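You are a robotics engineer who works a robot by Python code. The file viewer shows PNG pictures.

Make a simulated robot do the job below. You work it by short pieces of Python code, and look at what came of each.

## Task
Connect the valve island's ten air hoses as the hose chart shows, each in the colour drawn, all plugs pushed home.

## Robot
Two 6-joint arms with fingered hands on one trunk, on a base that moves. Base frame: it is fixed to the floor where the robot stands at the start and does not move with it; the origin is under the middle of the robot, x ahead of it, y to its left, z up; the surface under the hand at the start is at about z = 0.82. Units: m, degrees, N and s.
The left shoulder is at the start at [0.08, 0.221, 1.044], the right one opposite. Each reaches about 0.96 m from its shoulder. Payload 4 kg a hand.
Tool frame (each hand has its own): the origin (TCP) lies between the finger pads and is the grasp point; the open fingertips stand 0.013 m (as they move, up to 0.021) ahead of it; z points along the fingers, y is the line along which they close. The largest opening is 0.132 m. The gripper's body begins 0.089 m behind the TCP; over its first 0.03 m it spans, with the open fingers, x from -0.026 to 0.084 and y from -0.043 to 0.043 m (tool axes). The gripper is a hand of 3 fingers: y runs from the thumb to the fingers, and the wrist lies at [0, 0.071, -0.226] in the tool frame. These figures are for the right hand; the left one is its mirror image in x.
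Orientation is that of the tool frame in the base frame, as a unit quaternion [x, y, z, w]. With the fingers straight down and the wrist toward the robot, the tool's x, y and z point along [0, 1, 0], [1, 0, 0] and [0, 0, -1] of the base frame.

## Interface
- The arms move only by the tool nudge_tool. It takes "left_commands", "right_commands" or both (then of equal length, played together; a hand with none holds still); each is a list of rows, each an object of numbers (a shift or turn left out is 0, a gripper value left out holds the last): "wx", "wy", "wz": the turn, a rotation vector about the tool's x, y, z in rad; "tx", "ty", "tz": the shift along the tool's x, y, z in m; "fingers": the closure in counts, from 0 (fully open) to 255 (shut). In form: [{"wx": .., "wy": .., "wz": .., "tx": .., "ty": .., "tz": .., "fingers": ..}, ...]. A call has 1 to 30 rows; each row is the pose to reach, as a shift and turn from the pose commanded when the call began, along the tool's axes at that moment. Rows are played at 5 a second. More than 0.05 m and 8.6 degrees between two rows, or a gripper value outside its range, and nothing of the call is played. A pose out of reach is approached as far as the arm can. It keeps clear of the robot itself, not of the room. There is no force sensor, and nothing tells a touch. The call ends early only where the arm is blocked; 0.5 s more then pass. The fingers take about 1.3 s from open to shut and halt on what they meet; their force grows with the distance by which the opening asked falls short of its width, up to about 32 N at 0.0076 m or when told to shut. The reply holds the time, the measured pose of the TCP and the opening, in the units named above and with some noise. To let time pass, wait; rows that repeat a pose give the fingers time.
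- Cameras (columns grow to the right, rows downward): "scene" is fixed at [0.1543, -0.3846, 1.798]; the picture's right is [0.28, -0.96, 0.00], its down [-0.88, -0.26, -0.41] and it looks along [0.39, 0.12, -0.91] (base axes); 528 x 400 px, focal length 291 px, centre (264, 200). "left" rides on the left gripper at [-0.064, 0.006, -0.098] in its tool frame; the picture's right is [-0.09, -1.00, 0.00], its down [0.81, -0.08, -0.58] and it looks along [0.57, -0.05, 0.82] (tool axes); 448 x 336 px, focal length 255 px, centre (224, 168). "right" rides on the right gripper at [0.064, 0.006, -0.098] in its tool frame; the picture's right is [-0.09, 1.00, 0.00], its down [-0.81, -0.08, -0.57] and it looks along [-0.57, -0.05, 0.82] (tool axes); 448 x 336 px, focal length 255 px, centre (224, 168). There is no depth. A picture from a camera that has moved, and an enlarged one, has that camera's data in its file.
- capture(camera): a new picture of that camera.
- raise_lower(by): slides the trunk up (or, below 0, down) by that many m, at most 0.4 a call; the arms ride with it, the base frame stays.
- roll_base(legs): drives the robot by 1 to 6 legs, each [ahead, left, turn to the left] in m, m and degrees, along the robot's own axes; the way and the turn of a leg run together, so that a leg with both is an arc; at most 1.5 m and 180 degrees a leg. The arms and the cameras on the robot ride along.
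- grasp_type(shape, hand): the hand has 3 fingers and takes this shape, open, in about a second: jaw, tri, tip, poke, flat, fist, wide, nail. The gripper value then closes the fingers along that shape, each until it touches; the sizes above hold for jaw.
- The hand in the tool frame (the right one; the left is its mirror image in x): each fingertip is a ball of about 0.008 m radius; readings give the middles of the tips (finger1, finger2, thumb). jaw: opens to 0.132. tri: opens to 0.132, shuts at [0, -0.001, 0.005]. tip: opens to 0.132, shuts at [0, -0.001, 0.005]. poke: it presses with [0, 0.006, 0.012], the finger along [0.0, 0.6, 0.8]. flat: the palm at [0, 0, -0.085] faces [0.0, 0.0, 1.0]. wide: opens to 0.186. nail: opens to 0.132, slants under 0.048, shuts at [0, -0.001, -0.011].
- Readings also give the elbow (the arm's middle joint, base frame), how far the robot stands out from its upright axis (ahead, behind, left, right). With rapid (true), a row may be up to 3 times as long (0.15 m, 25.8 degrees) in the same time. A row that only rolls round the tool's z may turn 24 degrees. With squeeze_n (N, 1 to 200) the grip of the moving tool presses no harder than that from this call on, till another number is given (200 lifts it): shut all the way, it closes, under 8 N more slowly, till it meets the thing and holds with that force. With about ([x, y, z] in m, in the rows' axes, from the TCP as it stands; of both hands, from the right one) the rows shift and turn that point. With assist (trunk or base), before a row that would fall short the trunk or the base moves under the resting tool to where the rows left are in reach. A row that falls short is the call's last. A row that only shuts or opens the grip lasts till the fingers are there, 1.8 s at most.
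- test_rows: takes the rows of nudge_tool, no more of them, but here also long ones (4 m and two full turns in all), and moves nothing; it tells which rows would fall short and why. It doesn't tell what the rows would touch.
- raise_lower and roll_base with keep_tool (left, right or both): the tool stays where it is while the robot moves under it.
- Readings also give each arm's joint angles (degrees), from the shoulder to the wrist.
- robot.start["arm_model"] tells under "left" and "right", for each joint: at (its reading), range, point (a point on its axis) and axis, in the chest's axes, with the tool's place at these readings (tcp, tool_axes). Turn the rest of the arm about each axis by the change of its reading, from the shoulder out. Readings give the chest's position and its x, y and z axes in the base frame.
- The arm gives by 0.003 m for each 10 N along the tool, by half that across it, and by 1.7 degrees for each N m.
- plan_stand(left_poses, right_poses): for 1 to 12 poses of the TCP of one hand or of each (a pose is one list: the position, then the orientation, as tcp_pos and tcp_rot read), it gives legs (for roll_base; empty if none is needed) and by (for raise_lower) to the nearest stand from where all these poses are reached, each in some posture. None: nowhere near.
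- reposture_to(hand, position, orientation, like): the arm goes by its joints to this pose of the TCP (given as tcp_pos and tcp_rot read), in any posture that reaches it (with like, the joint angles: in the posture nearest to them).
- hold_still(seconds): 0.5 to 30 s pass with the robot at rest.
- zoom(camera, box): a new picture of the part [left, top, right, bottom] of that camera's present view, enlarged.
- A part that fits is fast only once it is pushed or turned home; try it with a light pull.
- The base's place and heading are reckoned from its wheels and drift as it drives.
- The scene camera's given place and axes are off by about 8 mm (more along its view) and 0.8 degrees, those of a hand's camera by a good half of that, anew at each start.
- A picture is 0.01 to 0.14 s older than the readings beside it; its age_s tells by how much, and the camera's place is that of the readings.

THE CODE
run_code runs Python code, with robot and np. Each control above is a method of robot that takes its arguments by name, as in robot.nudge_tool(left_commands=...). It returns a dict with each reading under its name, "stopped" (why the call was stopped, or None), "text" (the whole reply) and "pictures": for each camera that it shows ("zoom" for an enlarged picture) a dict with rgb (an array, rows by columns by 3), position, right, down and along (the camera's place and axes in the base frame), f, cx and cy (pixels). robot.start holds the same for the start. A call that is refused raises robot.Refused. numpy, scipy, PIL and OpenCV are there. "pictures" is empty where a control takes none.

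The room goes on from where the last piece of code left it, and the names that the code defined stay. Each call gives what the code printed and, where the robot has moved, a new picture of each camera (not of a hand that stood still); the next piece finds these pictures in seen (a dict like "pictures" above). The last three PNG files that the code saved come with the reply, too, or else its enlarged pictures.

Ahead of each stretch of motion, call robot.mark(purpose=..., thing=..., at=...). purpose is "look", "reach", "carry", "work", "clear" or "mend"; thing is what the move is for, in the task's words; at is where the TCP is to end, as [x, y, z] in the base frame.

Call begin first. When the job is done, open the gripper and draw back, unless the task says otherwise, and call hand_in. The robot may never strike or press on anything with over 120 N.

Request:
begin()

```text
The code runs in /workdir/runs/start0.
clock: 0.0
left_tcp_pos: [0.7081, 0.0602, 0.4988]
left_tcp_rot: [0.685, 0.685, 0.126, 0.212]
left_gripper_width: 0.1318
left_shape: jaw
left_fingertips: [[-0.0118, 0.0733, 0.0052], [0.0123, 0.0734, 0.0053], [0.0001, -0.0748, 0.0041]]
left_joint angles: [-12.7, 36.9, 0.0, 53.6, 9.0, -101.0, 11.2]
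left_elbow: [0.3279, 0.1632, 0.7673]
right_tcp_pos: [0.2489, -0.2323, 1.0987]
right_tcp_rot: [0.707, 0.707, 0.0, 0.0]
right_gripper_width: 0.1319
right_shape: jaw
right_fingertips: [[0.0115, 0.074, 0.0048], [-0.013, 0.0736, 0.0054], [0.0001, -0.075, 0.0039]]
right_joint angles: [2.7, 79.1, 0.0, 131.1, 1.8, 110.0, -1.4]
right_elbow: [0.4575, -0.2395, 1.009]
trunk travel left (down, up): [-0.296, 0.544]
robot x, y, heading: [0.0032, -0.003, -0.0]
stands out: [0.787, 0.29, 0.306, 0.296]
chest position: [0.0041, 0.0003, 1.0443]
chest axes: [[1.0, 0.0, -0.0033], [0.0, 1.0, 0.0004], [0.0033, -0.0004, 1.0]]
at 0 s; pictures: scene, right, left
```

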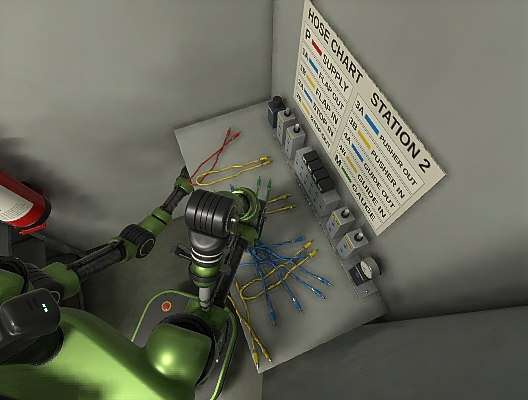

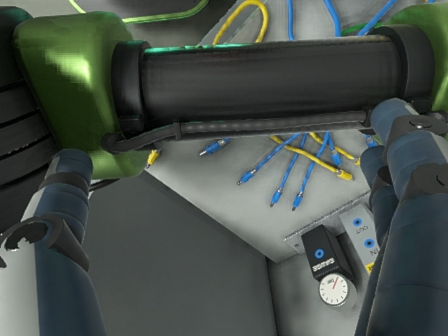

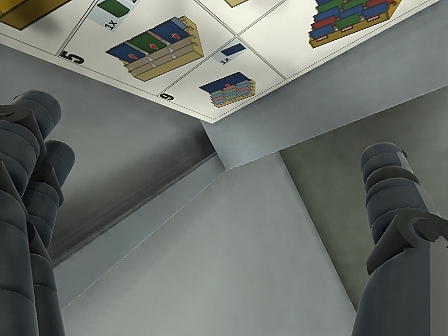

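```python
import json
print({k:v for k,v in robot.start.items() if k not in ('pictures','text')})
from PIL import Image
r=robot.zoom(camera='scene',box=[280,0,460,240])
print(r['text'])
Image.fromarray(r['pictures']['zoom']['rgb']).save('z1.png')
print({k:v for k,v in r['pictures']['zoom'].items() if k!='rgb'}, r['pictures']['zoom']['rgb'].shape)
r=robot.zoom(camera='scene',box=[250,80,400,310])
Image.fromarray(r['pictures']['zoom']['rgb']).save('z2.png')
r=robot.zoom(camera='scene',box=[160,90,400,380])
Image.fromarray(r['pictures']['zoom']['rgb']).save('z3.png')
```

```text
{'stopped': None, 'clock': 0.0, 'left_tcp_pos': [0.7081, 0.0602, 0.4988], 'left_tcp_rot': [0.685, 0.685, 0.126, 0.212], 'left_gripper_width': 0.1318, 'left_shape': 'jaw', 'left_fingertips': [[-0.0118, 0.0733, 0.0052], [0.0123, 0.0734, 0.0053], [0.0001, -0.0748, 0.0041]], 'left_joint angles': [-12.7, 36.9, 0.0, 53.6, 9.0, -101.0, 11.2], 'left_elbow': [0.3279, 0.1632, 0.7673], 'right_tcp_pos': [0.2489, -0.2323, 1.0987], 'right_tcp_rot': [0.707, 0.707, 0.0, 0.0], 'right_gripper_width': 0.1319, 'right_shape': 'jaw', 'right_fingertips': [[0.0115, 0.074, 0.0048], [-0.013, 0.0736, 0.0054], [0.0001, -0.075, 0.0039]], 'right_joint angles': [2.7, 79.1, 0.0, 131.1, 1.8, 110.0, -1.4], 'right_elbow': [0.4575, -0.2395, 1.009], 'trunk travel left (down, up)': [-0.296, 0.544], 'robot x, y, heading': [0.0032, -0.003, -0.0], 'stands out': [0.787, 0.29, 0.306, 0.296], 'chest position': [0.0041, 0.0003, 1.0443], 'chest axes': [[1.0, 0.0, -0.0033], [0.0, 1.0, 0.0004], [0.0033, -0.0004, 1.0]], 'arm_model': {'left': {'at': [-12.69, 36.91, 0.0, 53.59, 8.98, -100.97, 11.17], 'range': [[-107.0, 107.0], [-66.0, 124.0], [0.0, 0.0], [2.0, 147.0], [-164.0, 164.0], [-115.0, 115.0], [-172.0, 172.0]], 'point': [[0.0763, 0.2213, 0.1039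], [0.0766, 0.2213, 0.0003], [0.1428, 0.2064, -0.0894], [0.3268, 0.1651, -0.2759], [0.434, 0.1409, -0.3125], [0.6609, 0.0899, -0.3097], [0.6464, 0.0822, -0.3778]], 'axis': [[-0.0033, 0.0004, 1.0], [-0.2196, -0.9756, -0.0003], [0.0, 0.0, 0.0], [-0.2196, -0.9756, -0.0003], [-0.9755, 0.2196, -0.0121], [-0.2188, -0.9633, 0.1558], [0.2077, 0.11, 0.972]], 'slides': [False, False, False, False, False, False, False], 'tcp': [0.7044, 0.061, -0.5403], 'tool_axes': [[0.0299, 0.9925, -0.1187], [0.8825, 0.0296, 0.4694], [0.4693, -0.1188, -0.875]]}, 'right': {'at': [2.66, 79.12, 0.0, 131.06, 1.81, 109.97, -1.41], 'range': [[-107.0, 107.0], [-66.0, 124.0], [0.0, 0.0], [2.0, 147.0], [-164.0, 164.0], [-115.0, 115.0], [-172.0, 172.0]], 'point': [[0.0763, -0.2203, 0.1041], [0.0766, -0.2204, 0.0005], [0.187, -0.2255, -0.0204], [0.4517, -0.2378, -0.0318], [0.4291, -0.2367, 0.0818], [0.3117, -0.2312, 0.2825], [0.267, -0.2312, 0.2286]], 'axis': [[0.0033, -0.0004, -1.0], [-0.0463, -0.9989, 0.0003], [0.0, 0.0, 0.0], [-0.0463, -0.9989, 0.0003], [-0.505, 0.0237, 0.8628], [-0.0191, -0.9997, 0.0163], [-0.6385, -0.0003, -0.7696]], 'slides': [False, False, False, False, False, False, False], 'tcp': [0.2422, -0.2313, 0.0565], 'tool_axes': [[0.0002, 1.0, -0.0006], [1.0, -0.0002, 0.0056], [0.0056, -0.0006, -1.0]]}}}
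1.67 times; it has an f, cx and cy of its own
{'position': array([ 0.1543, -0.3846,  1.798 ]), 'right': array([ 0.2838, -0.9589,  0.    ]), 'down': array([-0.8753, -0.2591, -0.4083]), 'along': array([ 0.3915,  0.1159, -0.9128]), 'f': 485.0, 'cx': 88.0, 'cy': 333.3, 'age_s': 0.028} (400, 528, 3)
at 0 s; pictures: z1.png, z2.png, z3.png
```

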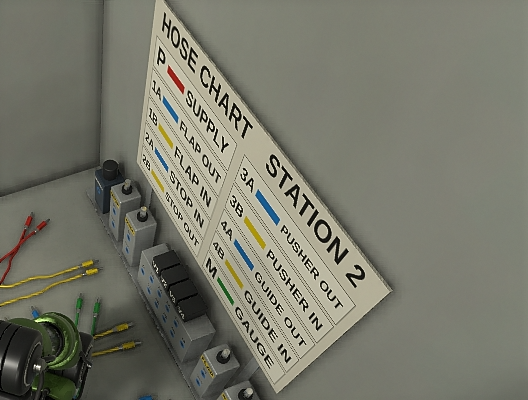

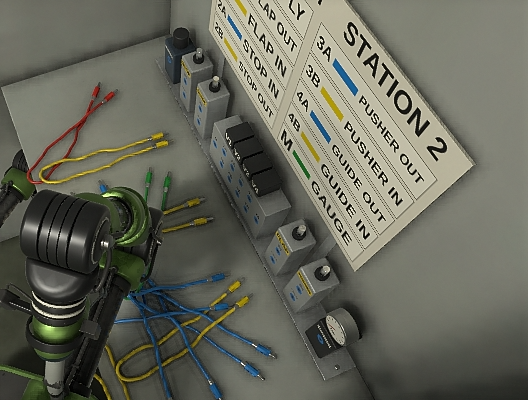

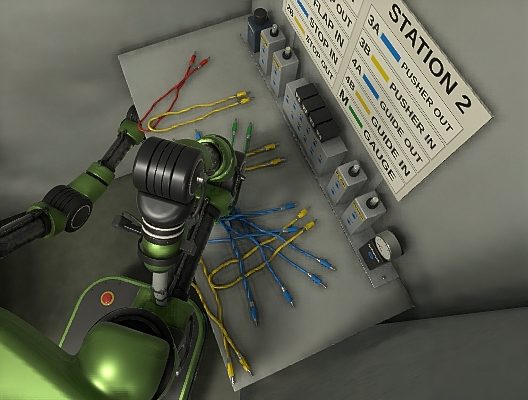

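```python
from PIL import Image, ImageDraw
from scipy.spatial.transform import Rotation as R
np.set_printoptions(precision=4,suppress=True,linewidth=160)
def ray(p,u,v):
    d=np.array(p['along'])+np.array(p['right'])*(u-p['cx'])/p['f']+np.array(p['down'])*(v-p['cy'])/p['f']
    return np.array(p['position']),d/np.linalg.norm(d)
def onz(p,u,v,z=0.82):
    o,d=ray(p,u,v); return o+d*(z-o[2])/d[2]
def proj(p,X):
    X=np.asarray(X,float)-np.array(p['position'])
    zz=X@np.array(p['along'])
    return np.stack([p['cx']+p['f']*(X@np.array(p['right']))/zz,p['cy']+p['f']*(X@np.array(p['down']))/zz],-1)
def zoom(cam,box,name=None,s=1):
    p=robot.zoom(camera=cam,box=list(box))['pictures']['zoom']
    if name:
        im=Image.fromarray(p['rgb'])
        if s!=1: im=im.resize((int(im.width*s),int(im.height*s)),Image.LANCZOS)
        im.save(name)
    return p
S0=robot.start['pictures']['scene']
for uv in [(174,129),(270,101),(386,316),(258,373),(188,170),(232,132),(265,160),(305,243),(330,283),(275,322),(258,360)]:
    print(uv,onz(S0,*uv))
zs1=zoom('scene',(255,88,343,155),'z1.png',2)
zs2=zoom('scene',(280,140,368,230),'z2.png',2)
zs3=zoom('scene',(305,200,393,300),'z3.png',2)
```

```text
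(174, 129) [0.7764 0.1875 0.82  ]
(270, 101) [ 1.0328 -0.1517  0.82  ]
(386, 316) [ 0.3012 -0.7387  0.82  ]
(258, 373) [ 0.0403 -0.4001  0.82  ]
(188, 170) [0.6121 0.0569 0.82  ]
(232, 132) [ 0.8301 -0.0473  0.82  ]
(265, 160) [ 0.7397 -0.2154  0.82  ]
(305, 243) [ 0.458  -0.4424  0.82  ]
(330, 283) [ 0.3502 -0.5513  0.82  ]
(275, 322) [ 0.1861 -0.4107  0.82  ]
(258, 360) [ 0.0721 -0.3904  0.82  ]
at 0 s; pictures: z1.png, z2.png, z3.png
```

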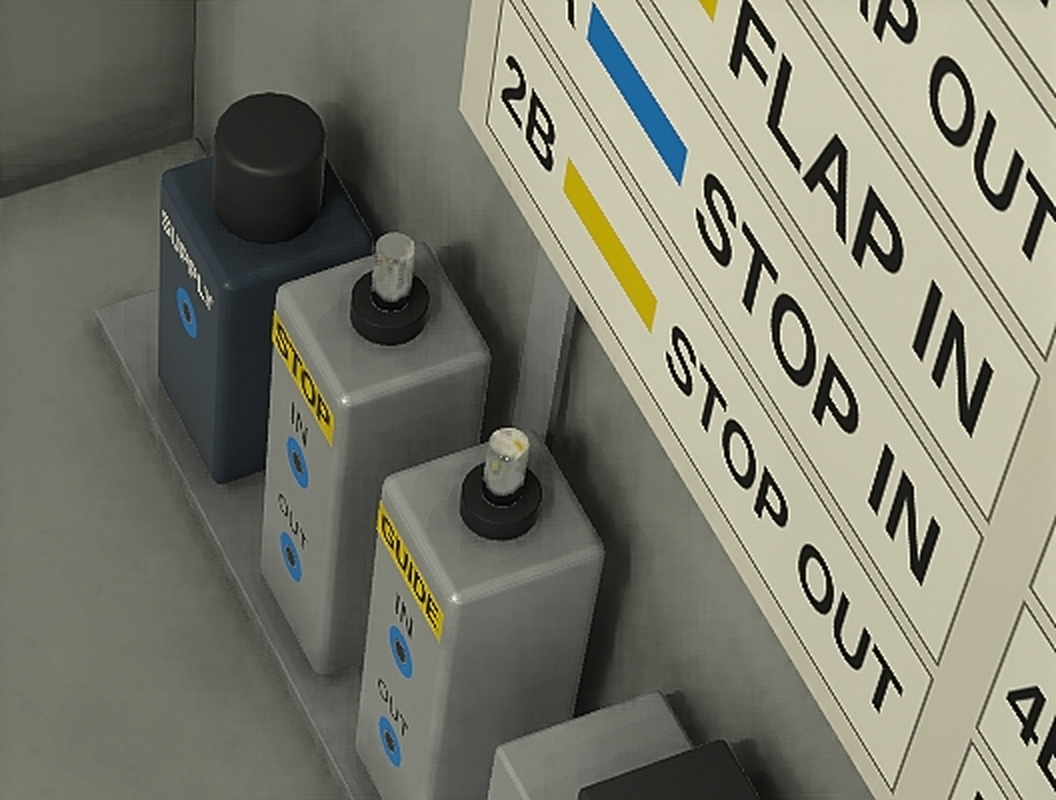

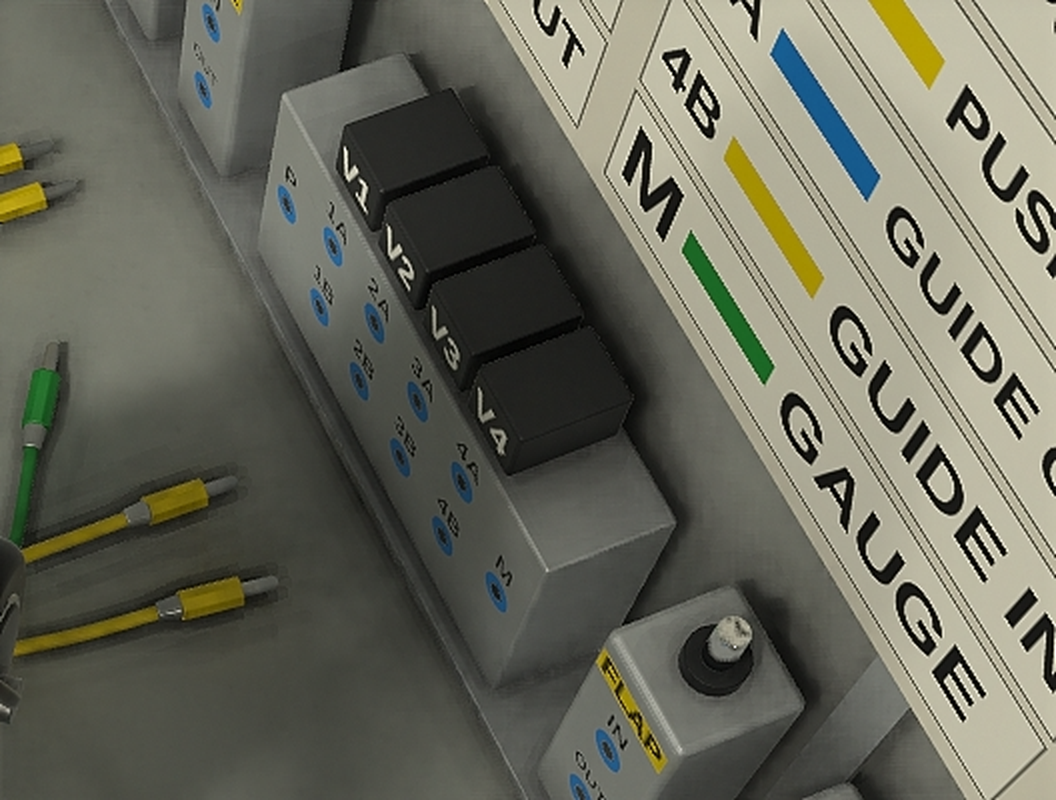

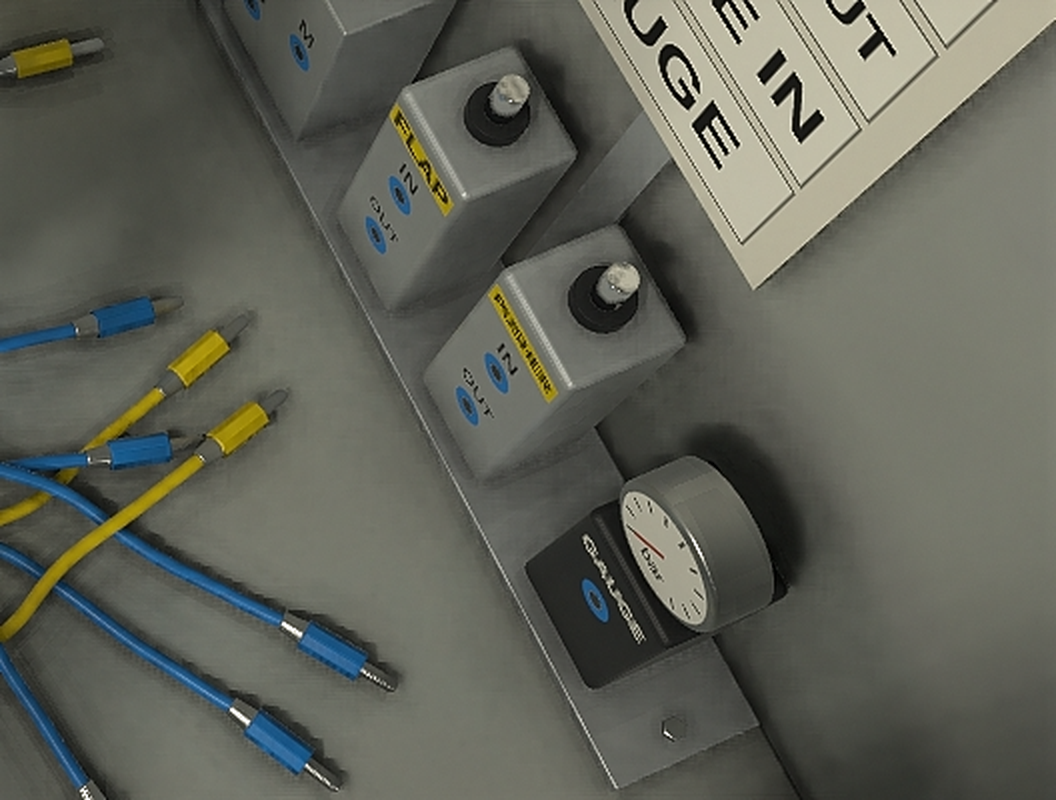

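```python
def rectify(p,O,ex,ey,w,h,res):
    # image of the plane O+ex*a+ey*b ; a in 0..w (right), b in 0..h (down)
    import cv2
    a,b=np.meshgrid(np.arange(int(w/res))*res,np.arange(int(h/res))*res)
    X=np.array(O)+a[...,None]*np.array(ex)+b[...,None]*np.array(ey)
    uv=proj(p,X).astype(np.float32)
    return cv2.remap(p['rgb'],uv[...,0],uv[...,1],cv2.INTER_CUBIC)
a=zoom('scene',(285,0,385,150),'z1.png',2)
b=zoom('scene',(180,115,290,200),'z2.png',2)
c=zoom('scene',(215,225,345,375),'z3.png',2)
```

```text
at 0 s; pictures: z1.png, z2.png, z3.png
```

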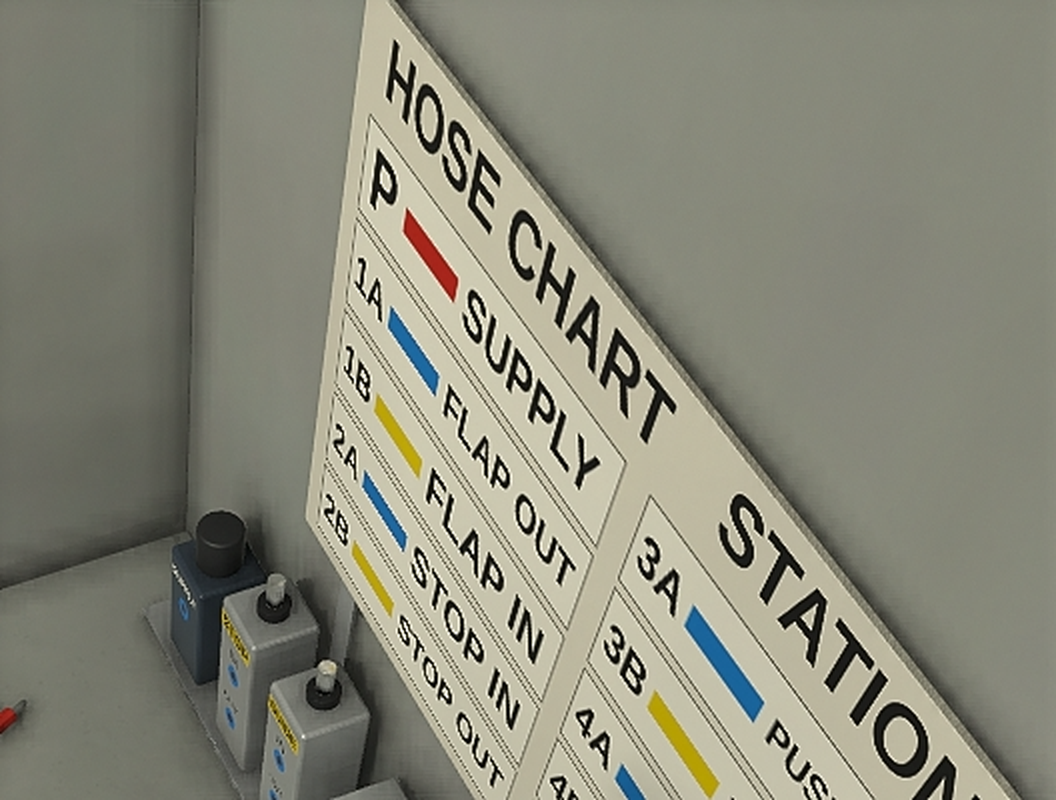

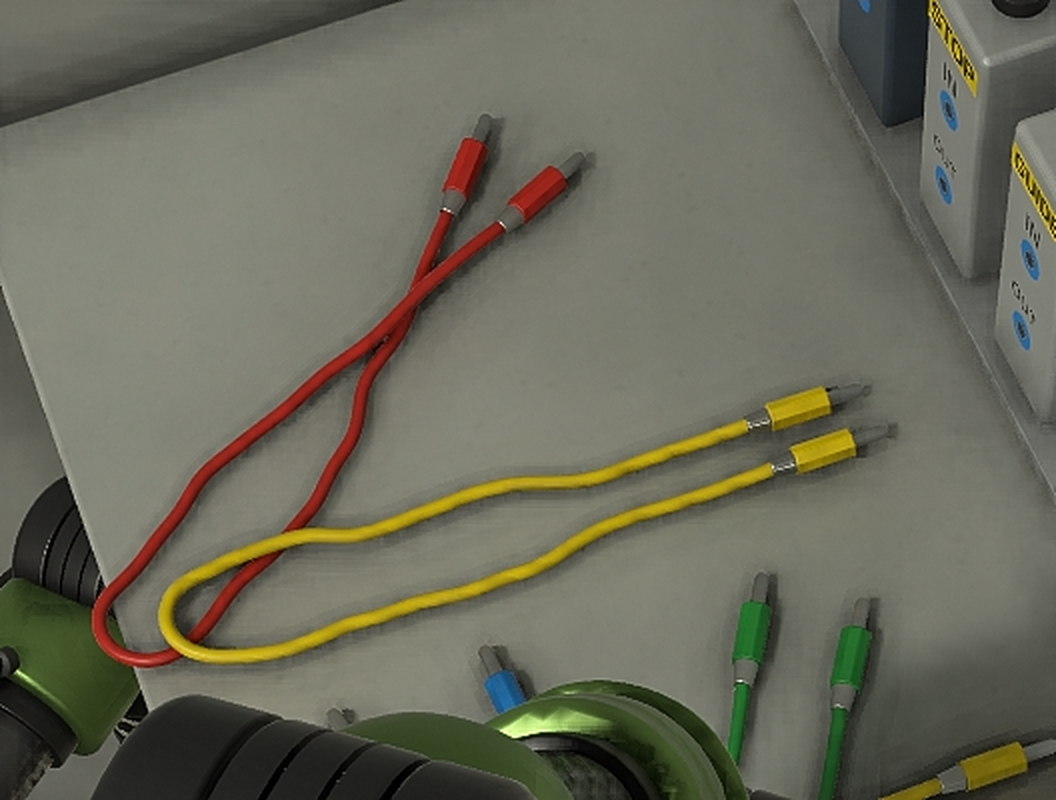

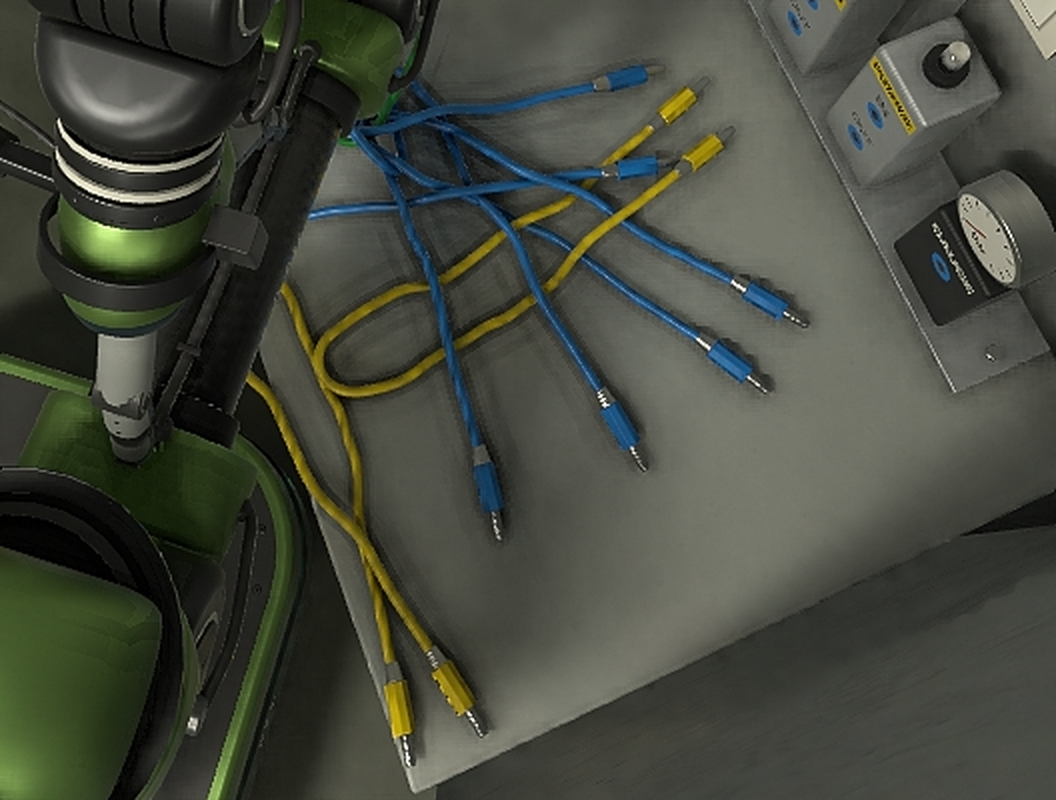

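```python
a=zoom('scene',(0,100,264,400),'z1.png',2)
b=zoom('scene',(130,150,290,300),'z2.png',2)
c=zoom('right',(0,0,448,336),'z3.png',2)
```

```text
at 0 s; pictures: z1.png, z2.png, z3.png
```

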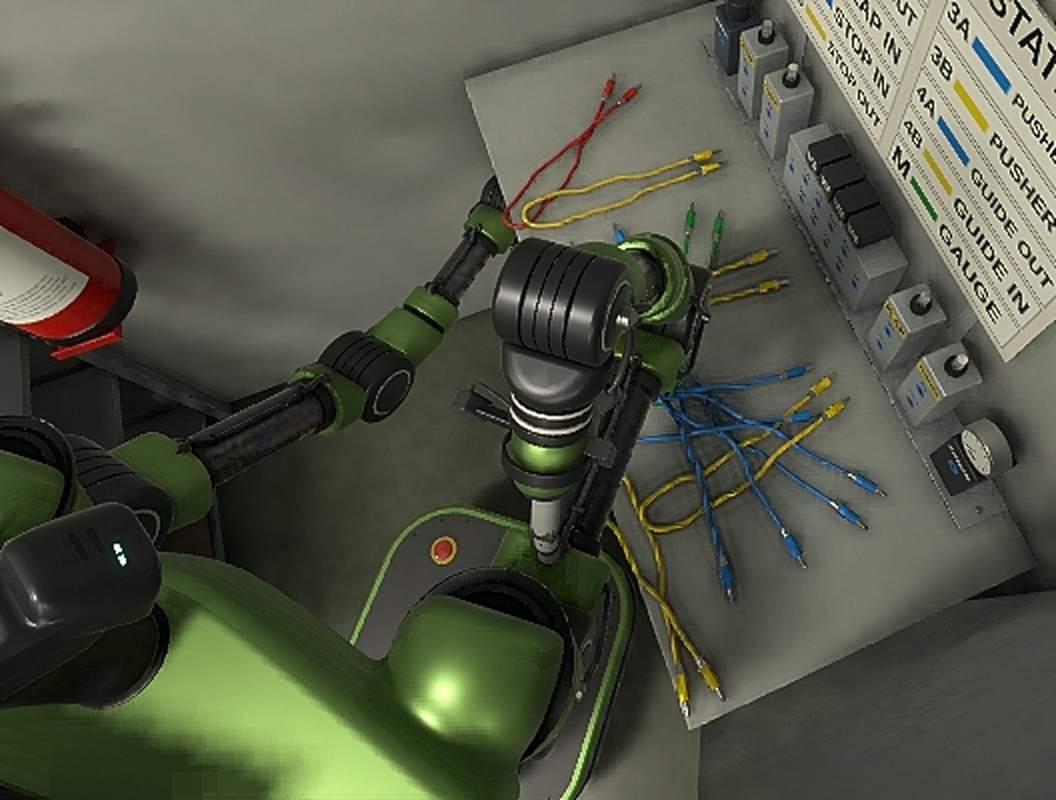

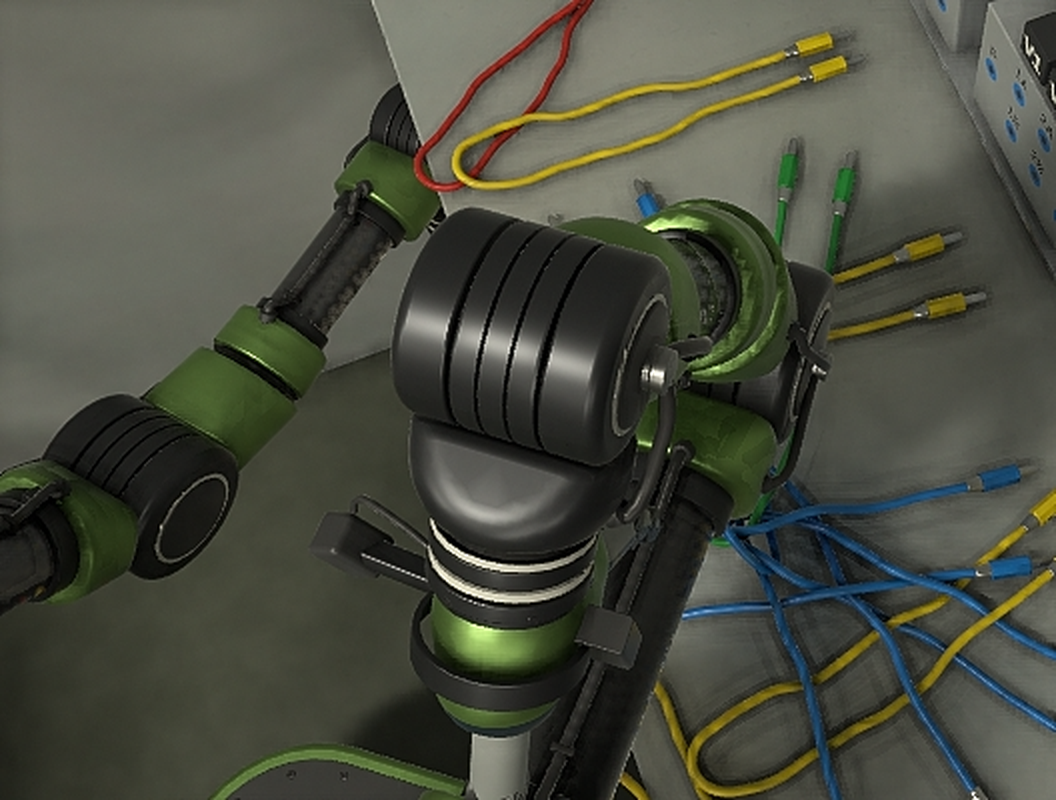

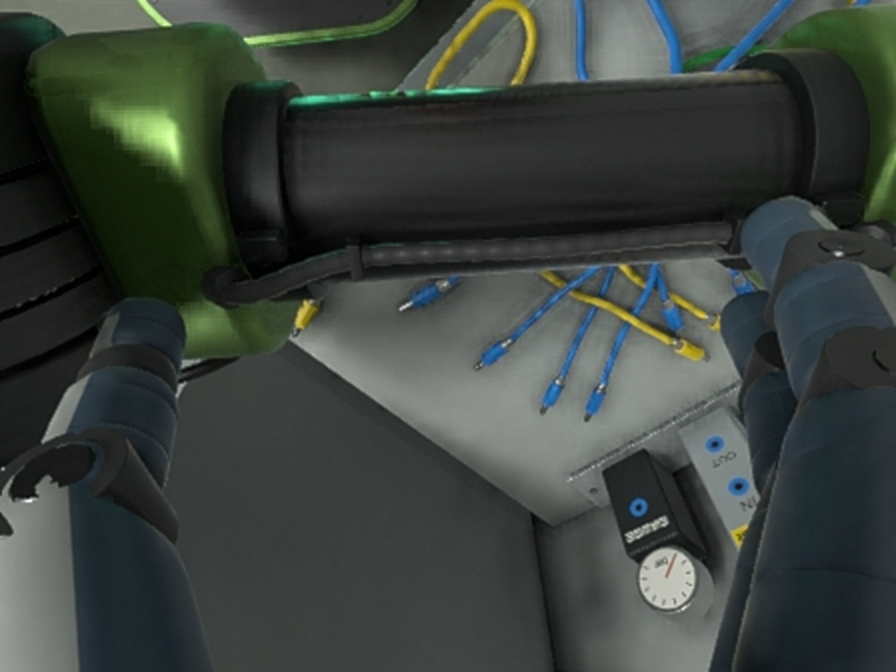

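```python
import cv2
def tri(obs):
    A=np.zeros((3,3));b=np.zeros(3)
    for p,u,v in obs:
        o,d=ray(p,u,v);M=np.eye(3)-np.outer(d,d);A+=M;b+=M@o
    X=np.linalg.solve(A,b)
    return X,[float(np.linalg.norm(np.cross(X-ray(p,u,v)[0],ray(p,u,v)[1]))) for p,u,v in obs]
# gauge port, pusher out, pusher in
for nm,s,r_ in [('gauge',(595,600),(638,508)),('pout',(467,405),(714,444)),('pin',(497,372),(738,487)),('plate corner',(617,788),(568,480)),('bolt',(673,727),(594,491)),('bluetip',(393,686),(587,419)),('bluetip2',(337,786),(542,412))]:
    print(nm,tri([(zs3,s[0]/2,s[1]/2),(c,r_[0]/2,r_[1]/2)]))
# table corners
zc=zoom('scene',(160,115,190,140)); Image.fromarray(zc['rgb']).save('z1.png')
for uv in [(150,215),(185,207),(40,262),(0,230),(25,200),(50,225),(20,238)]:
    print(uv,onz(S0,*uv,0))
```

```text
gauge (array([ 0.3952, -0.6175,  0.8767]), [0.00823504573051183, 0.00823504573051175])
pout (array([ 0.4661, -0.5589,  0.8528]), [0.009458754900826238, 0.009458754900826098])
pin (array([ 0.4657, -0.5583,  0.9038]), [0.009037068628239175, 0.009037068628239076])
plate corner (array([ 0.3412, -0.6569,  0.8056]), [0.00828711825621912, 0.008287118256219129])
bolt (array([ 0.3707, -0.6734,  0.8105]), [0.008631083100064661, 0.008631083100064748])
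bluetip (array([ 0.3562, -0.5617,  0.8043]), [0.00936221620756368, 0.009362216207563771])
bluetip2 (array([ 0.3101, -0.5485,  0.8025]), [0.008295324596146602, 0.008295324596146613])
(150, 215) [0.6072 0.5361 0.    ]
(185, 207) [0.7261 0.3364 0.    ]
(40, 262) [0.1301 1.052  0.    ]
(0, 230) [0.2368 1.4214 0.    ]
(25, 200) [0.4663 1.395  0.    ]
(50, 225) [0.3584 1.1306 0.    ]
(20, 238) [0.2273 1.2645 0.    ]
at 0 s; pictures: z1.png
```

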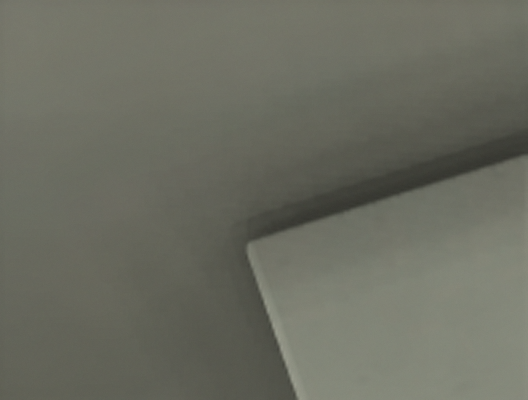

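```python
from scipy.optimize import least_squares
AM=robot.start['arm_model']
def fk(hand,q,full=False):
    m=AM[hand];Rm=np.eye(3);t=np.zeros(3);pts=[];axs=[]
    for i in range(7):
        p=np.array(m['point'][i]);a=np.array(m['axis'][i])
        pts.append(Rm@p+t);axs.append(Rm@a)
        if i==2: continue
        Ri=R.from_rotvec(a/np.linalg.norm(a)*np.radians(q[i]-m['at'][i])).as_matrix()
        t=t+Rm@(p-Ri@p);Rm=Rm@Ri
    P=Rm@np.array(m['tcp'])+t;RR=Rm@R.from_matrix(np.array(m['tool_axes']).T).as_matrix()
    return (P,RR,np.array(pts),np.array(axs)) if full else (P,RR)
IDX=[0,1,3,4,5,6]
def ik(hand,P,RR,q0,bounded=True):
    m=AM[hand];lo=np.array(m['range'])[IDX,0];hi=np.array(m['range'])[IDX,1]
    def f(x):
        q=np.zeros(7);q[IDX]=x;p,r=fk(hand,q)
        return np.r_[(p-P)*3,R.from_matrix(r@RR.T).as_rotvec()]
    x0=np.clip(np.array(q0,float)[IDX],lo+.01,hi-.01)
    s=least_squares(f,x0,bounds=(lo,hi),xtol=1e-8,max_nfev=60) if bounded else least_squares(f,x0,method='lm')
    q=np.zeros(7);q[IDX]=s.x
    return q,float(np.linalg.norm(s.fun))
for h in ('left','right'):
    P,RR,pts,axs=fk(h,AM[h]['at'],True)
    print(h,P,[RR.T@(p-P) for p in pts[4:]],RR.T@axs[6])
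A=onz(S0,160+246/528*30+0.0,115+(245-200)/17.6+12.5) if False else onz(zc,247,245)
zc2=zoom('scene',(245,358,275,383),'z1.png')
zc3=zoom('scene',(372,303,402,328),'z2.png')
print(A)
print('plate',onz(zs1,94/2,312/2,0.826),onz(zs3,617/2,788/2,0.826))
```

```text
left [ 0.7044  0.061  -0.5403] [array([ 0.0442, -0.1293, -0.3357]), array([ 0.    ,  0.0707, -0.2256]), array([ 0.    ,  0.0257, -0.1719])] [-0.      0.6428 -0.7661]
right [ 0.2422 -0.2313  0.0565] [array([-0.0054,  0.187 , -0.0242]), array([-0.    ,  0.0708, -0.2256]), array([ 0.    ,  0.0258, -0.172 ])] [ 0.     -0.6428  0.766 ]
[0.7702 0.185  0.82  ]
plate [ 0.9499 -0.1432  0.826 ] [ 0.3291 -0.6514  0.826 ]
at 0 s; pictures: z1.png, z2.png
```

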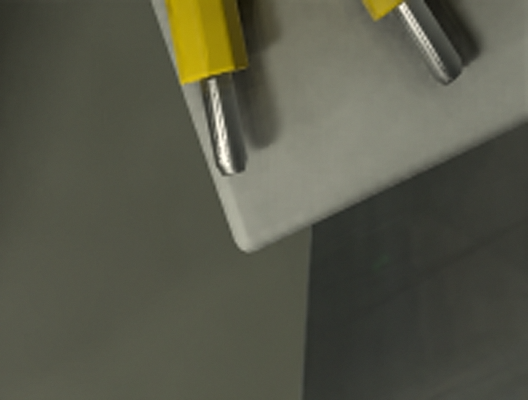

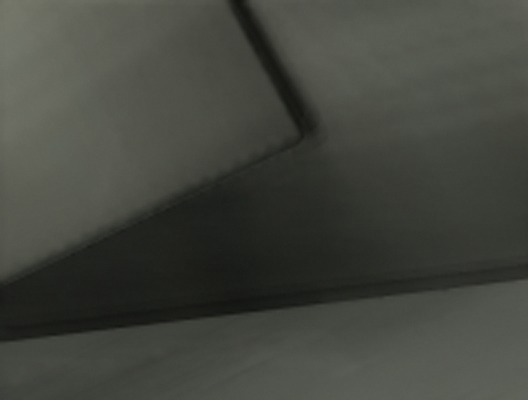

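```python
B=onz(zc2,243,254);C=onz(zc3,303,138)
print(A,B,C)
eu=(A-B)/np.linalg.norm(A-B); print('edge',eu,np.degrees(np.arctan2(eu[1],eu[0]))-90, np.linalg.norm(A-B))
e2=(C-B)/np.linalg.norm(C-B); print('side',np.degrees(np.arctan2(e2[1],e2[0])),np.linalg.norm(C-B))
pl=onz(zs1,94/2,312/2,0.826)-onz(zs3,617/2,788/2,0.826);print('plate',np.degrees(np.arctan2(pl[1],pl[0]))-90,np.linalg.norm(pl))
HD=-51.0
RT=R.from_euler('z',HD,degrees=True).as_matrix()   # table axes: n (away), u (left), z
T=lambda X:np.asarray(X)@RT
W=lambda X:np.asarray(X)@RT.T
print(T(A),T(B),T(C),T(onz(zs1,94/2,312/2,0.826)),T(onz(zs3,617/2,788/2,0.826)))
def onn(p,u,v,n):
    o,d=ray(p,u,v);o=T(o);d=T(d);return o+d*(n-o[0])/d[0]
def onu(p,u,v,n):
    o,d=ray(p,u,v);o=T(o);d=T(d);return o+d*(n-o[1])/d[1]
print('right wall corner',onn(zc3,528,270,0.78),'left wall corner',onn(zs1,97,50,0.78))
print('cabinet front edge', onu(zc2,305,350,-0.25))
# feet of blocks
for nm,p,uv in [('supply',zs1,(219,484)),('stop',zs1,(322,675)),('guide',zs2,(228,176)),('isl L',zs2,(259,250)),('isl R',zs2,(494,688)),('flap',zs3,(391,312)),('pusher',zs3,(482,482)),('pusherL',zs3,(424,378)),('gaugeL',zs3,(526,568)),('gaugeR',zs3,(592,688))]:
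    print(nm,T(onz(p,uv[0]/2,uv[1]/2,0.826)))
PX0={'SUPPLY':(zs1,186,313),'STOP IN':(zs1,297,461),'STOP OUT':(zs1,290,557),'GUIDE IN':(zs1,400,651),'GUIDE OUT':(zs1,389,742),
'P':(zs2,286,204),'1A':(zs2,333,246),'1B':(zs2,319,308),'2A':(zs2,374,321),'2B':(zs2,359,381),'3A':(zs2,417,401),'3B':(zs2,400,456),'4A':(zs2,462,482),'4B':(zs2,442,535),'M':(zs2,496,591),
'FLAP IN':(zs3,400,194),'FLAP OUT':(zs3,376,235),'PUSHER IN':(zs3,497,372),'PUSHER OUT':(zs3,467,405),'GAUGE':(zs3,595,600)}
for k,(p,u,v) in PX0.items(): print(k,onn(p,u/2,v/2,0.722))
```

```text
[0.7702 0.185  0.82  ] [ 0.0388 -0.4027  0.82  ] [ 0.3172 -0.7475  0.82  ]
edge [0.7795 0.6264 0.    ] -51.21788855843015 0.9383161497812321
side -51.08079667641058 0.4431589570002507
plate -50.692762876565205 0.8022900826453658
[0.3409 0.715  0.82  ] [ 0.3373 -0.2233  0.82  ] [ 0.7805 -0.2239  0.82  ] [0.7091 0.6481 0.826 ] [ 0.7134 -0.1542  0.826 ]
right wall corner [ 0.78   -0.2518  0.886 ] left wall corner [0.78   0.7245 0.8257]
cabinet front edge [ 0.3382 -0.25    0.7499]
supply [0.7203 0.5625 0.826 ]
stop [0.7211 0.4769 0.826 ]
guide [0.7228 0.399  0.826 ]
isl L [0.7196 0.3599 0.826 ]
isl R [0.7214 0.1401 0.826 ]
flap [0.7224 0.0536 0.826 ]
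pusher [ 0.723  -0.0263  0.826 ]
pusherL [0.7217 0.0224 0.826 ]
gaugeL [ 0.7225 -0.0646  0.826 ]
gaugeR [ 0.7235 -0.1168  0.826 ]
SUPPLY [0.722  0.5979 0.8739]
STOP IN [0.722  0.5088 0.9005]
STOP OUT [0.722  0.5085 0.851 ]
GUIDE IN [0.722  0.4296 0.901 ]
GUIDE OUT [0.722  0.4291 0.8517]
P [0.722  0.3499 0.8775]
1A [0.722  0.312  0.9031]
1B [0.722  0.3117 0.853 ]
2A [0.722  0.2749 0.9036]
2B [0.722  0.2739 0.8543]
3A [0.722  0.2368 0.9035]
3B [0.722  0.2362 0.8556]
4A [0.722  0.1985 0.9047]
4B [0.722  0.1983 0.8556]
M [0.722  0.1607 0.8806]
FLAP IN [0.722  0.0814 0.9064]
FLAP OUT [0.722  0.0803 0.8571]
PUSHER IN [0.722  0.0015 0.9073]
PUSHER OUT [0.722  0.0009 0.8578]
GAUGE [ 0.722  -0.0888  0.8828]
at 0 s; pictures: none, as the robot has not moved
```

```python
def bright(p,name,g=0.55,s=2):
    im=(255*(p['rgb']/255.)**g).astype(np.uint8);Image.fromarray(im).resize((int(im.shape[1]*s),int(im.shape[0]*s)),Image.LANCZOS).save(name)
a=zoom('scene',(0,150,200,330));bright(a,'z1.png')
l=zoom('left',(0,0,448,336));bright(l,'z2.png',0.8)
def toolR(hand,yaw=0.,tilt=0.,lean=0.):
    # table frame; plug direction = +n turned by yaw (left +); tilt: fingers point forward; lean: about plug axis
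    s=-1 if hand=='right' else 1
    x=np.array([s,0,0.]);z=np.array([0,0,-1.]);M=np.c_[x,np.cross(z,x),z]
    return R.from_euler('z',yaw,degrees=True).as_matrix()@R.from_euler('x',lean,degrees=True).as_matrix()@R.from_euler('y',-tilt,degrees=True).as_matrix()@M
for n0 in (0.02,0.07,0.12):
  for hz in (1.30,1.36,1.42):
    ch=np.array([n0,0.25,hz]);out=[]
    for P,yaw,tl in [((0.705,-0.09,0.88),0,8),((0.705,0.08,0.855),0,8),((0.705,0.2,0.855),0,8),((0.705,0.275,0.855),0,8),((0.705,0.312,0.855),0,8),((0.35,-0.19,0.83),-110,0),((0.45,-0.1,0.83),-90,0),((0.55,-0.1,0.83),-60,0),((0.40,0.3,0.83),100,0),((0.55,0.3,0.83),50,0),((0.4,0.1,0.83),0,0),((0.4,0.1,0.95),-90,0)]:
        q,e=min((ik('right',np.array(P)-ch,toolR('right',yaw,tl),[0,40,0,50,0,-70,j7]) for j7 in (-90,0,90)),key=lambda t:t[1])
        out.append('X' if e>2e-3 else '%d/%d/%d/%d'%(q[3],q[4],q[5],q[6]))
    print(n0,hz,out)
```

```text
0.02 1.3 ['76/-39/-97/-102', '70/-42/-103/-86', '58/-41/-106/-74', '43/-39/-105/-65', '30/-38/-102/-59', 'X', 'X', 'X', '119/-23/-85/-147', '89/-39/-99/-112', 'X', 'X']
0.02 1.36 ['69/-39/-90/-96', '62/-40/-96/-80', '47/-39/-99/-68', '25/-37/-94/-56', 'X', 'X', 'X', 'X', '112/-23/-76/-142', '81/-38/-91/-106', 'X', 'X']
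0.02 1.42 ['59/-39/-82/-90', '50/-40/-88/-73', '29/-39/-88/-59', 'X', 'X', 'X', 'X', 'X', '103/-25/-67/-138', '71/-39/-84/-100', '105/-38/-112/-75', 'X']
0.07 1.3 ['89/-39/-100/-105', '83/-43/-108/-89', '73/-42/-113/-78', '62/138/113/110', '54/140/112/115', 'X', 'X', 'X', '124/-26/-88/-141', '97/-40/-103/-111', 'X', 'X']
0.07 1.36 ['82/-39/-94/-100', '76/138/101/96', '65/-40/-106/-71', '52/-38/-106/-62', '43/-37/-104/-57', 'X', 'X', 'X', '117/-27/-78/-137', '90/-39/-96/-105', 'X', 'X']
0.07 1.42 ['74/-39/-86/-94', '67/139/94/103', '54/-39/-98/-64', '37/-37/-96/-55', '15/-36/-89/-46', 'X', 'X', 'X', '108/-28/-69/-132', '80/140/88/81', '111/-37/-114/-71', 'X']
0.12 1.3 ['100/-40/-103/-108', '95/-44/-112/-91', 'X', 'X', 'X', 'X', 'X', 'X', '128/-30/-91/-135', '104/-42/-107/-109', 'X', 'X']
0.12 1.36 ['94/140/96/77', '88/-42/-105/-85', '78/-41/-111/-73', '67/-39/-112/-65', '60/-38/-112/-60', 'X', 'X', 'X', '120/-30/-82/-130', '97/-40/-100/-103', 'X', 'X']
0.12 1.42 ['86/141/89/83', '79/-40/-98/-78', '68/-39/-103/-66', '56/-37/-104/-58', '48/-36/-103/-53', 'X', 'X', 'X', '111/-32/-73/-124', '88/-39/-92/-96', 'X', 'X']
at 0 s; pictures: z1.png, z2.png
```

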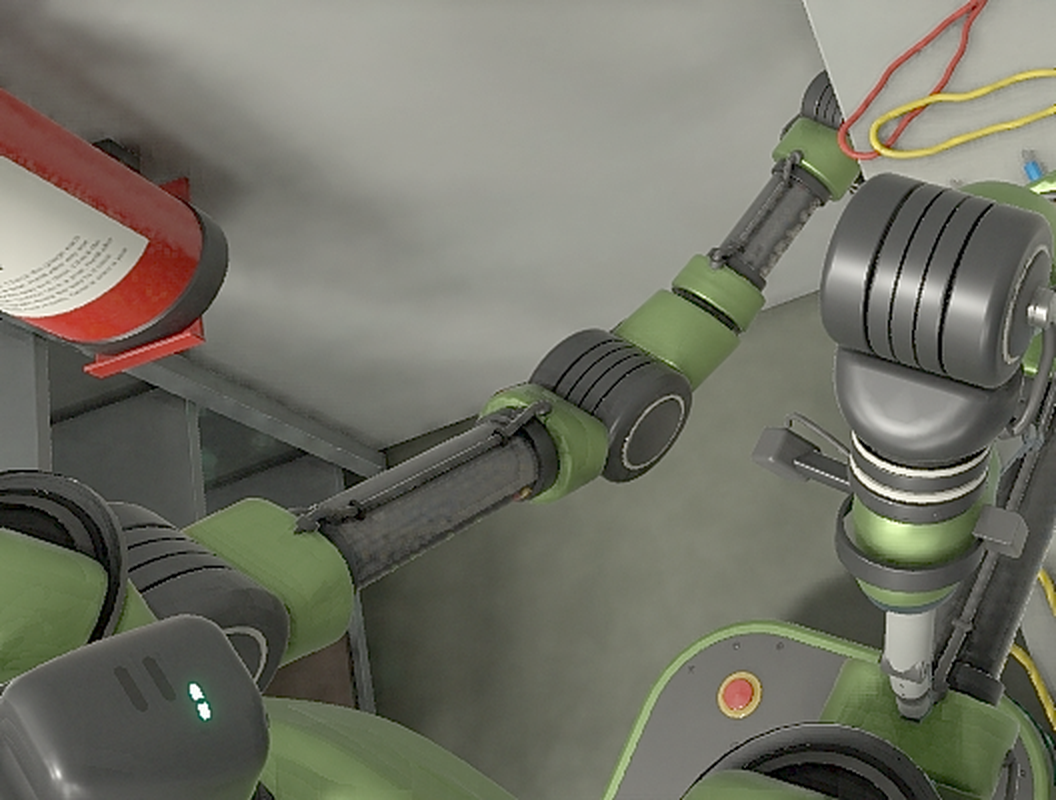

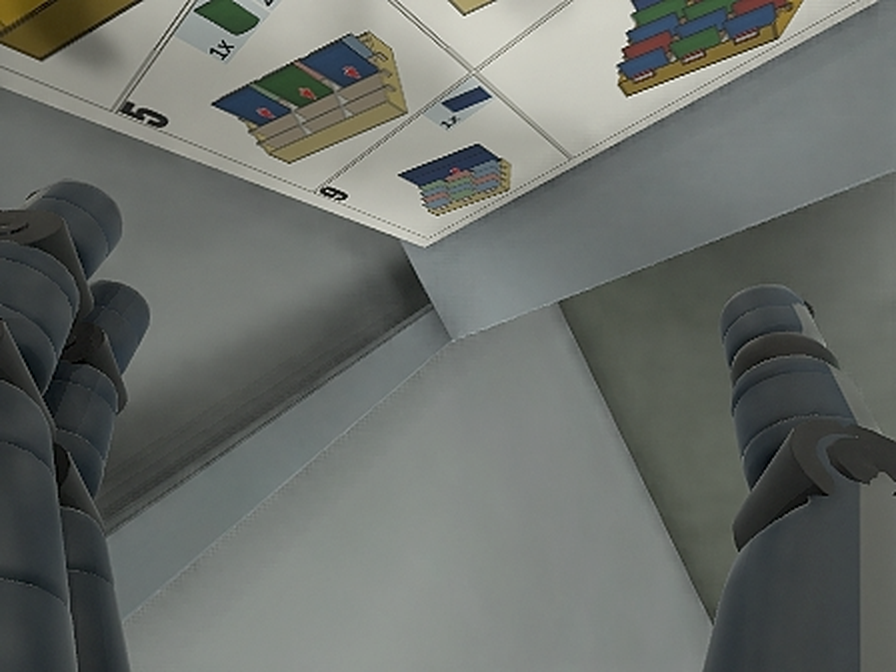

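```python
def mk_ik(hand):
    P0,R0,pts,axs=fk(hand,np.zeros(7),True)
    S=pts[1];E=pts[3];Wr=pts[5]
    up=axs[0]*np.sign(axs[0][2]);s1=np.sign(axs[0][2]);side=-axs[1];fw=np.cross(side,up);fw/=np.linalg.norm(fw);side=np.cross(up,fw)
    F=np.c_[fw,side,up]
    e=F.T@(E-S);w=F.T@(Wr-E);L1=np.hypot(e[0],e[2]);L2=np.hypot(w[0],w[2]);a1=np.arctan2(e[2],e[0]);a2=np.arctan2(w[2],w[0])
    wt=R0.T@(Wr-P0)
    G=np.c_[axs[4],axs[5],np.cross(axs[4],axs[5])];s7=np.sign(axs[6]@axs[4])
    def f(P,RR,branch=-1):
        d=F.T@(P+RR@wt-S);r=np.hypot(d[0],d[1]);D=np.hypot(r,d[2])
        if D>=L1+L2 or D<abs(L1-L2)+1e-3: return None
        q1=np.arctan2(d[1],d[0])*s1
        fl=np.pi-np.arccos((L1*L1+L2*L2-D*D)/(2*L1*L2))
        el=np.arctan2(d[2],r)-np.arctan2(L2*np.sin(fl),L1+L2*np.cos(fl))
        q2=el-a1;q4=fl-(a2-a1)
        R3=(R.from_rotvec(axs[0]*q1)*R.from_rotvec(axs[1]*q2)*R.from_rotvec(axs[3]*q4)).as_matrix()
        M=G.T@R3.T@RR@R0.T@G
        b=branch*np.arccos(np.clip(M[0,0],-1,1));sb=np.sin(b)+1e-12
        a=np.arctan2(M[1,0]/sb,-M[2,0]/sb);c=np.arctan2(M[0,1]/sb,M[0,2]/sb)
        return np.degrees([q1,q2,0,q4,a,b,c*s7])
    return f
IK={h:mk_ik(h) for h in ('left','right')}
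LIM=np.array(AM['left']['range'])
def margin(q):
    if q is None: return -99
    return float(np.min(np.minimum(q-LIM[:,0],LIM[:,1]-q)[IDX]))
for h,b in (('left',-1),('right',1)):
    P,RR=fk(h,AM[h]['at']);print(IK[h](P,RR,b),AM[h]['at'])
# visible plugs
zb=zoom('scene',(180,115,290,200));zd=zoom('scene',(215,225,345,375))
PL=[('red',zb,(453,200),(487,117)),('red',zb,(513,216),(582,157)),('yel',zb,(760,422),(860,388)),('yel',zb,(785,463),(888,430)),('grn',zb,(745,672),(762,577)),('grn',zb,(845,695),(863,600)),('blu',zb,(512,710),(487,650)),
('yel',zs2,(138,514),(236,482)),('yel',zs2,(170,608),(276,581)),('blu',zd,(603,83),(660,71)),('yel',zd,(660,122),(707,79)),('blu',zd,(610,172),(672,165)),('yel',zd,(685,166),(733,130)),('blu',zd,(738,285),(806,323)),('blu',zd,(705,342),(769,389)),('blu',zd,(603,398),(644,468)),('blu',zd,(480,455),(499,539)),('yel',zd,(436,657),(484,735)),('yel',zd,(392,670),(410,765))]
PLG=[]
for c_,p,r_,t_ in PL:
    a=T(onz(p,r_[0]/2,r_[1]/2,0.826));b=T(onz(p,t_[0]/2,t_[1]/2,0.826));d=b-a;yaw=np.degrees(np.arctan2(d[1],d[0]))
    g=b-d/np.linalg.norm(d)*0.032;PLG.append((c_,g,yaw));print(c_,g,round(yaw),round(np.linalg.norm(d),4))
for n0 in (0.05,0.10,0.15,0.2):
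  for hz in (1.35,1.42,1.48,1.54):
    ch=np.array([n0,0.25,hz])
    s=''
    for h in ('right','left'):
        s+=h[0]+' pick '+''.join('+' if margin(IK[h](g-ch,toolR(h,yaw)))>2 else '.' for c_,g,yaw in PLG)
        s+=' ins '+''.join('+' if min(margin(IK[h](np.array([nn,u,z])-ch,toolR(h,0,8))) for z in (0.855,0.905) for nn in (0.66,0.705))>2 else '.' for u in (0.598,.509,.43,.35,.312,.275,.237,.198,.16,.08,0,-.089))+'   '
    print(n0,hz,s)
```

```text
[ -12.6884   36.9119    0.       53.5848    8.9799 -100.9672   11.1676] [-12.69, 36.91, 0.0, 53.59, 8.98, -100.97, 11.17]
[  2.653   79.1202   0.     131.0604   1.8064 109.9754  -1.4051] [2.66, 79.12, 0.0, 131.06, 1.81, 109.97, -1.41]
red [0.541  0.6095 0.826 ] 52 0.0459
red [0.5626 0.5852 0.826 ] 25 0.0422
yel [0.6252 0.4444 0.826 ] -1 0.0448
yel [0.6279 0.4219 0.826 ] -2 0.0454
grn [0.5691 0.3492 0.826 ] 59 0.0434
grn [0.602  0.3244 0.826 ] 57 0.0432
blu [0.472  0.3559 0.826 ] 90 0.0288
yel [0.6321 0.2644 0.826 ] -3 0.0436
yel [0.6287 0.2199 0.826 ] -7 0.0452
blu [0.6055 0.0973 0.826 ] -10 0.0381
yel [0.6325 0.0647 0.826 ] 19 0.0428
blu [0.5865 0.0421 0.826 ] -16 0.0396
yel [0.6319 0.0313 0.826 ] 13 0.0396
blu [ 0.6303 -0.0596  0.826 ] -52 0.0455
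blu [ 0.5952 -0.0828  0.826 ] -59 0.0452
blu [ 0.5196 -0.0897  0.826 ] -83 0.0448
blu [ 0.4356 -0.0924  0.826 ] -99 0.0464
yel [ 0.3768 -0.1802  0.826 ] -78 0.0464
yel [ 0.3461 -0.1776  0.826 ] -100 0.0472
0.05 1.35 r pick ....+++...+.+...... ins .........+++   l pick ..++...+++.....++.+ ins +++.........   
0.05 1.42 r pick ....+++++++++...... ins .....+++++++   l pick .+++...++.......+.. ins +++++++.....   
0.05 1.48 r pick ....+++.+++++++.... ins .......+++++   l pick ++++.+.+........... ins +++++.......   
0.05 1.54 r pick ....+.+..++++..+.++ ins ..........++   l pick +++++.+............ ins ++..........   
0.1 1.35 r pick ...++++...+.+...... ins ..........++   l pick ..++.......+...++.+ ins ++..........   
0.1 1.42 r pick ....+++++++++...... ins .......+++++   l pick .+++...+++......+.. ins +++++.......   
0.1 1.48 r pick ....+++++++++++.... ins .....+++++++   l pick ++++...++.......... ins +++++++.....   
0.1 1.54 r pick ....+++.++++++++.++ ins .......+++++   l pick ++++++............. ins +++++.......   
0.15 1.35 r pick ....+++...+.+...... ins ..........++   l pick ..+............++.+ ins ++..........   
0.15 1.42 r pick ...++++...+.+...... ins .........+++   l pick .+++...+++.+...++.. ins +++.........   
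0.15 1.48 r pick ....++++++++++...+. ins ...+++++++++   l pick ++++...+++......+.. ins +++++++++...   
0.15 1.54 r pick ....+++++++++++..++ ins .....+++++++   l pick ++++.+.++.......... ins +++++++.....   
0.2 1.35 r pick ....+++...+.+...... ins ..........++   l pick .............++++.+ ins ++..........   
0.2 1.42 r pick ..+.+++...+.+....+. ins .........+++   l pick .+++.......+...++.. ins +++.........   
0.2 1.48 r pick ....+++++++++....++ ins .......+++++   l pick ++++...+++.+....+.. ins +++++.......   
0.2 1.54 r pick ....+++++++++++..++ ins ....++++++++   l pick ++++...++.......... ins +++++++++...
at 0 s; pictures: 019_zoom.png, 020_zoom.png
```

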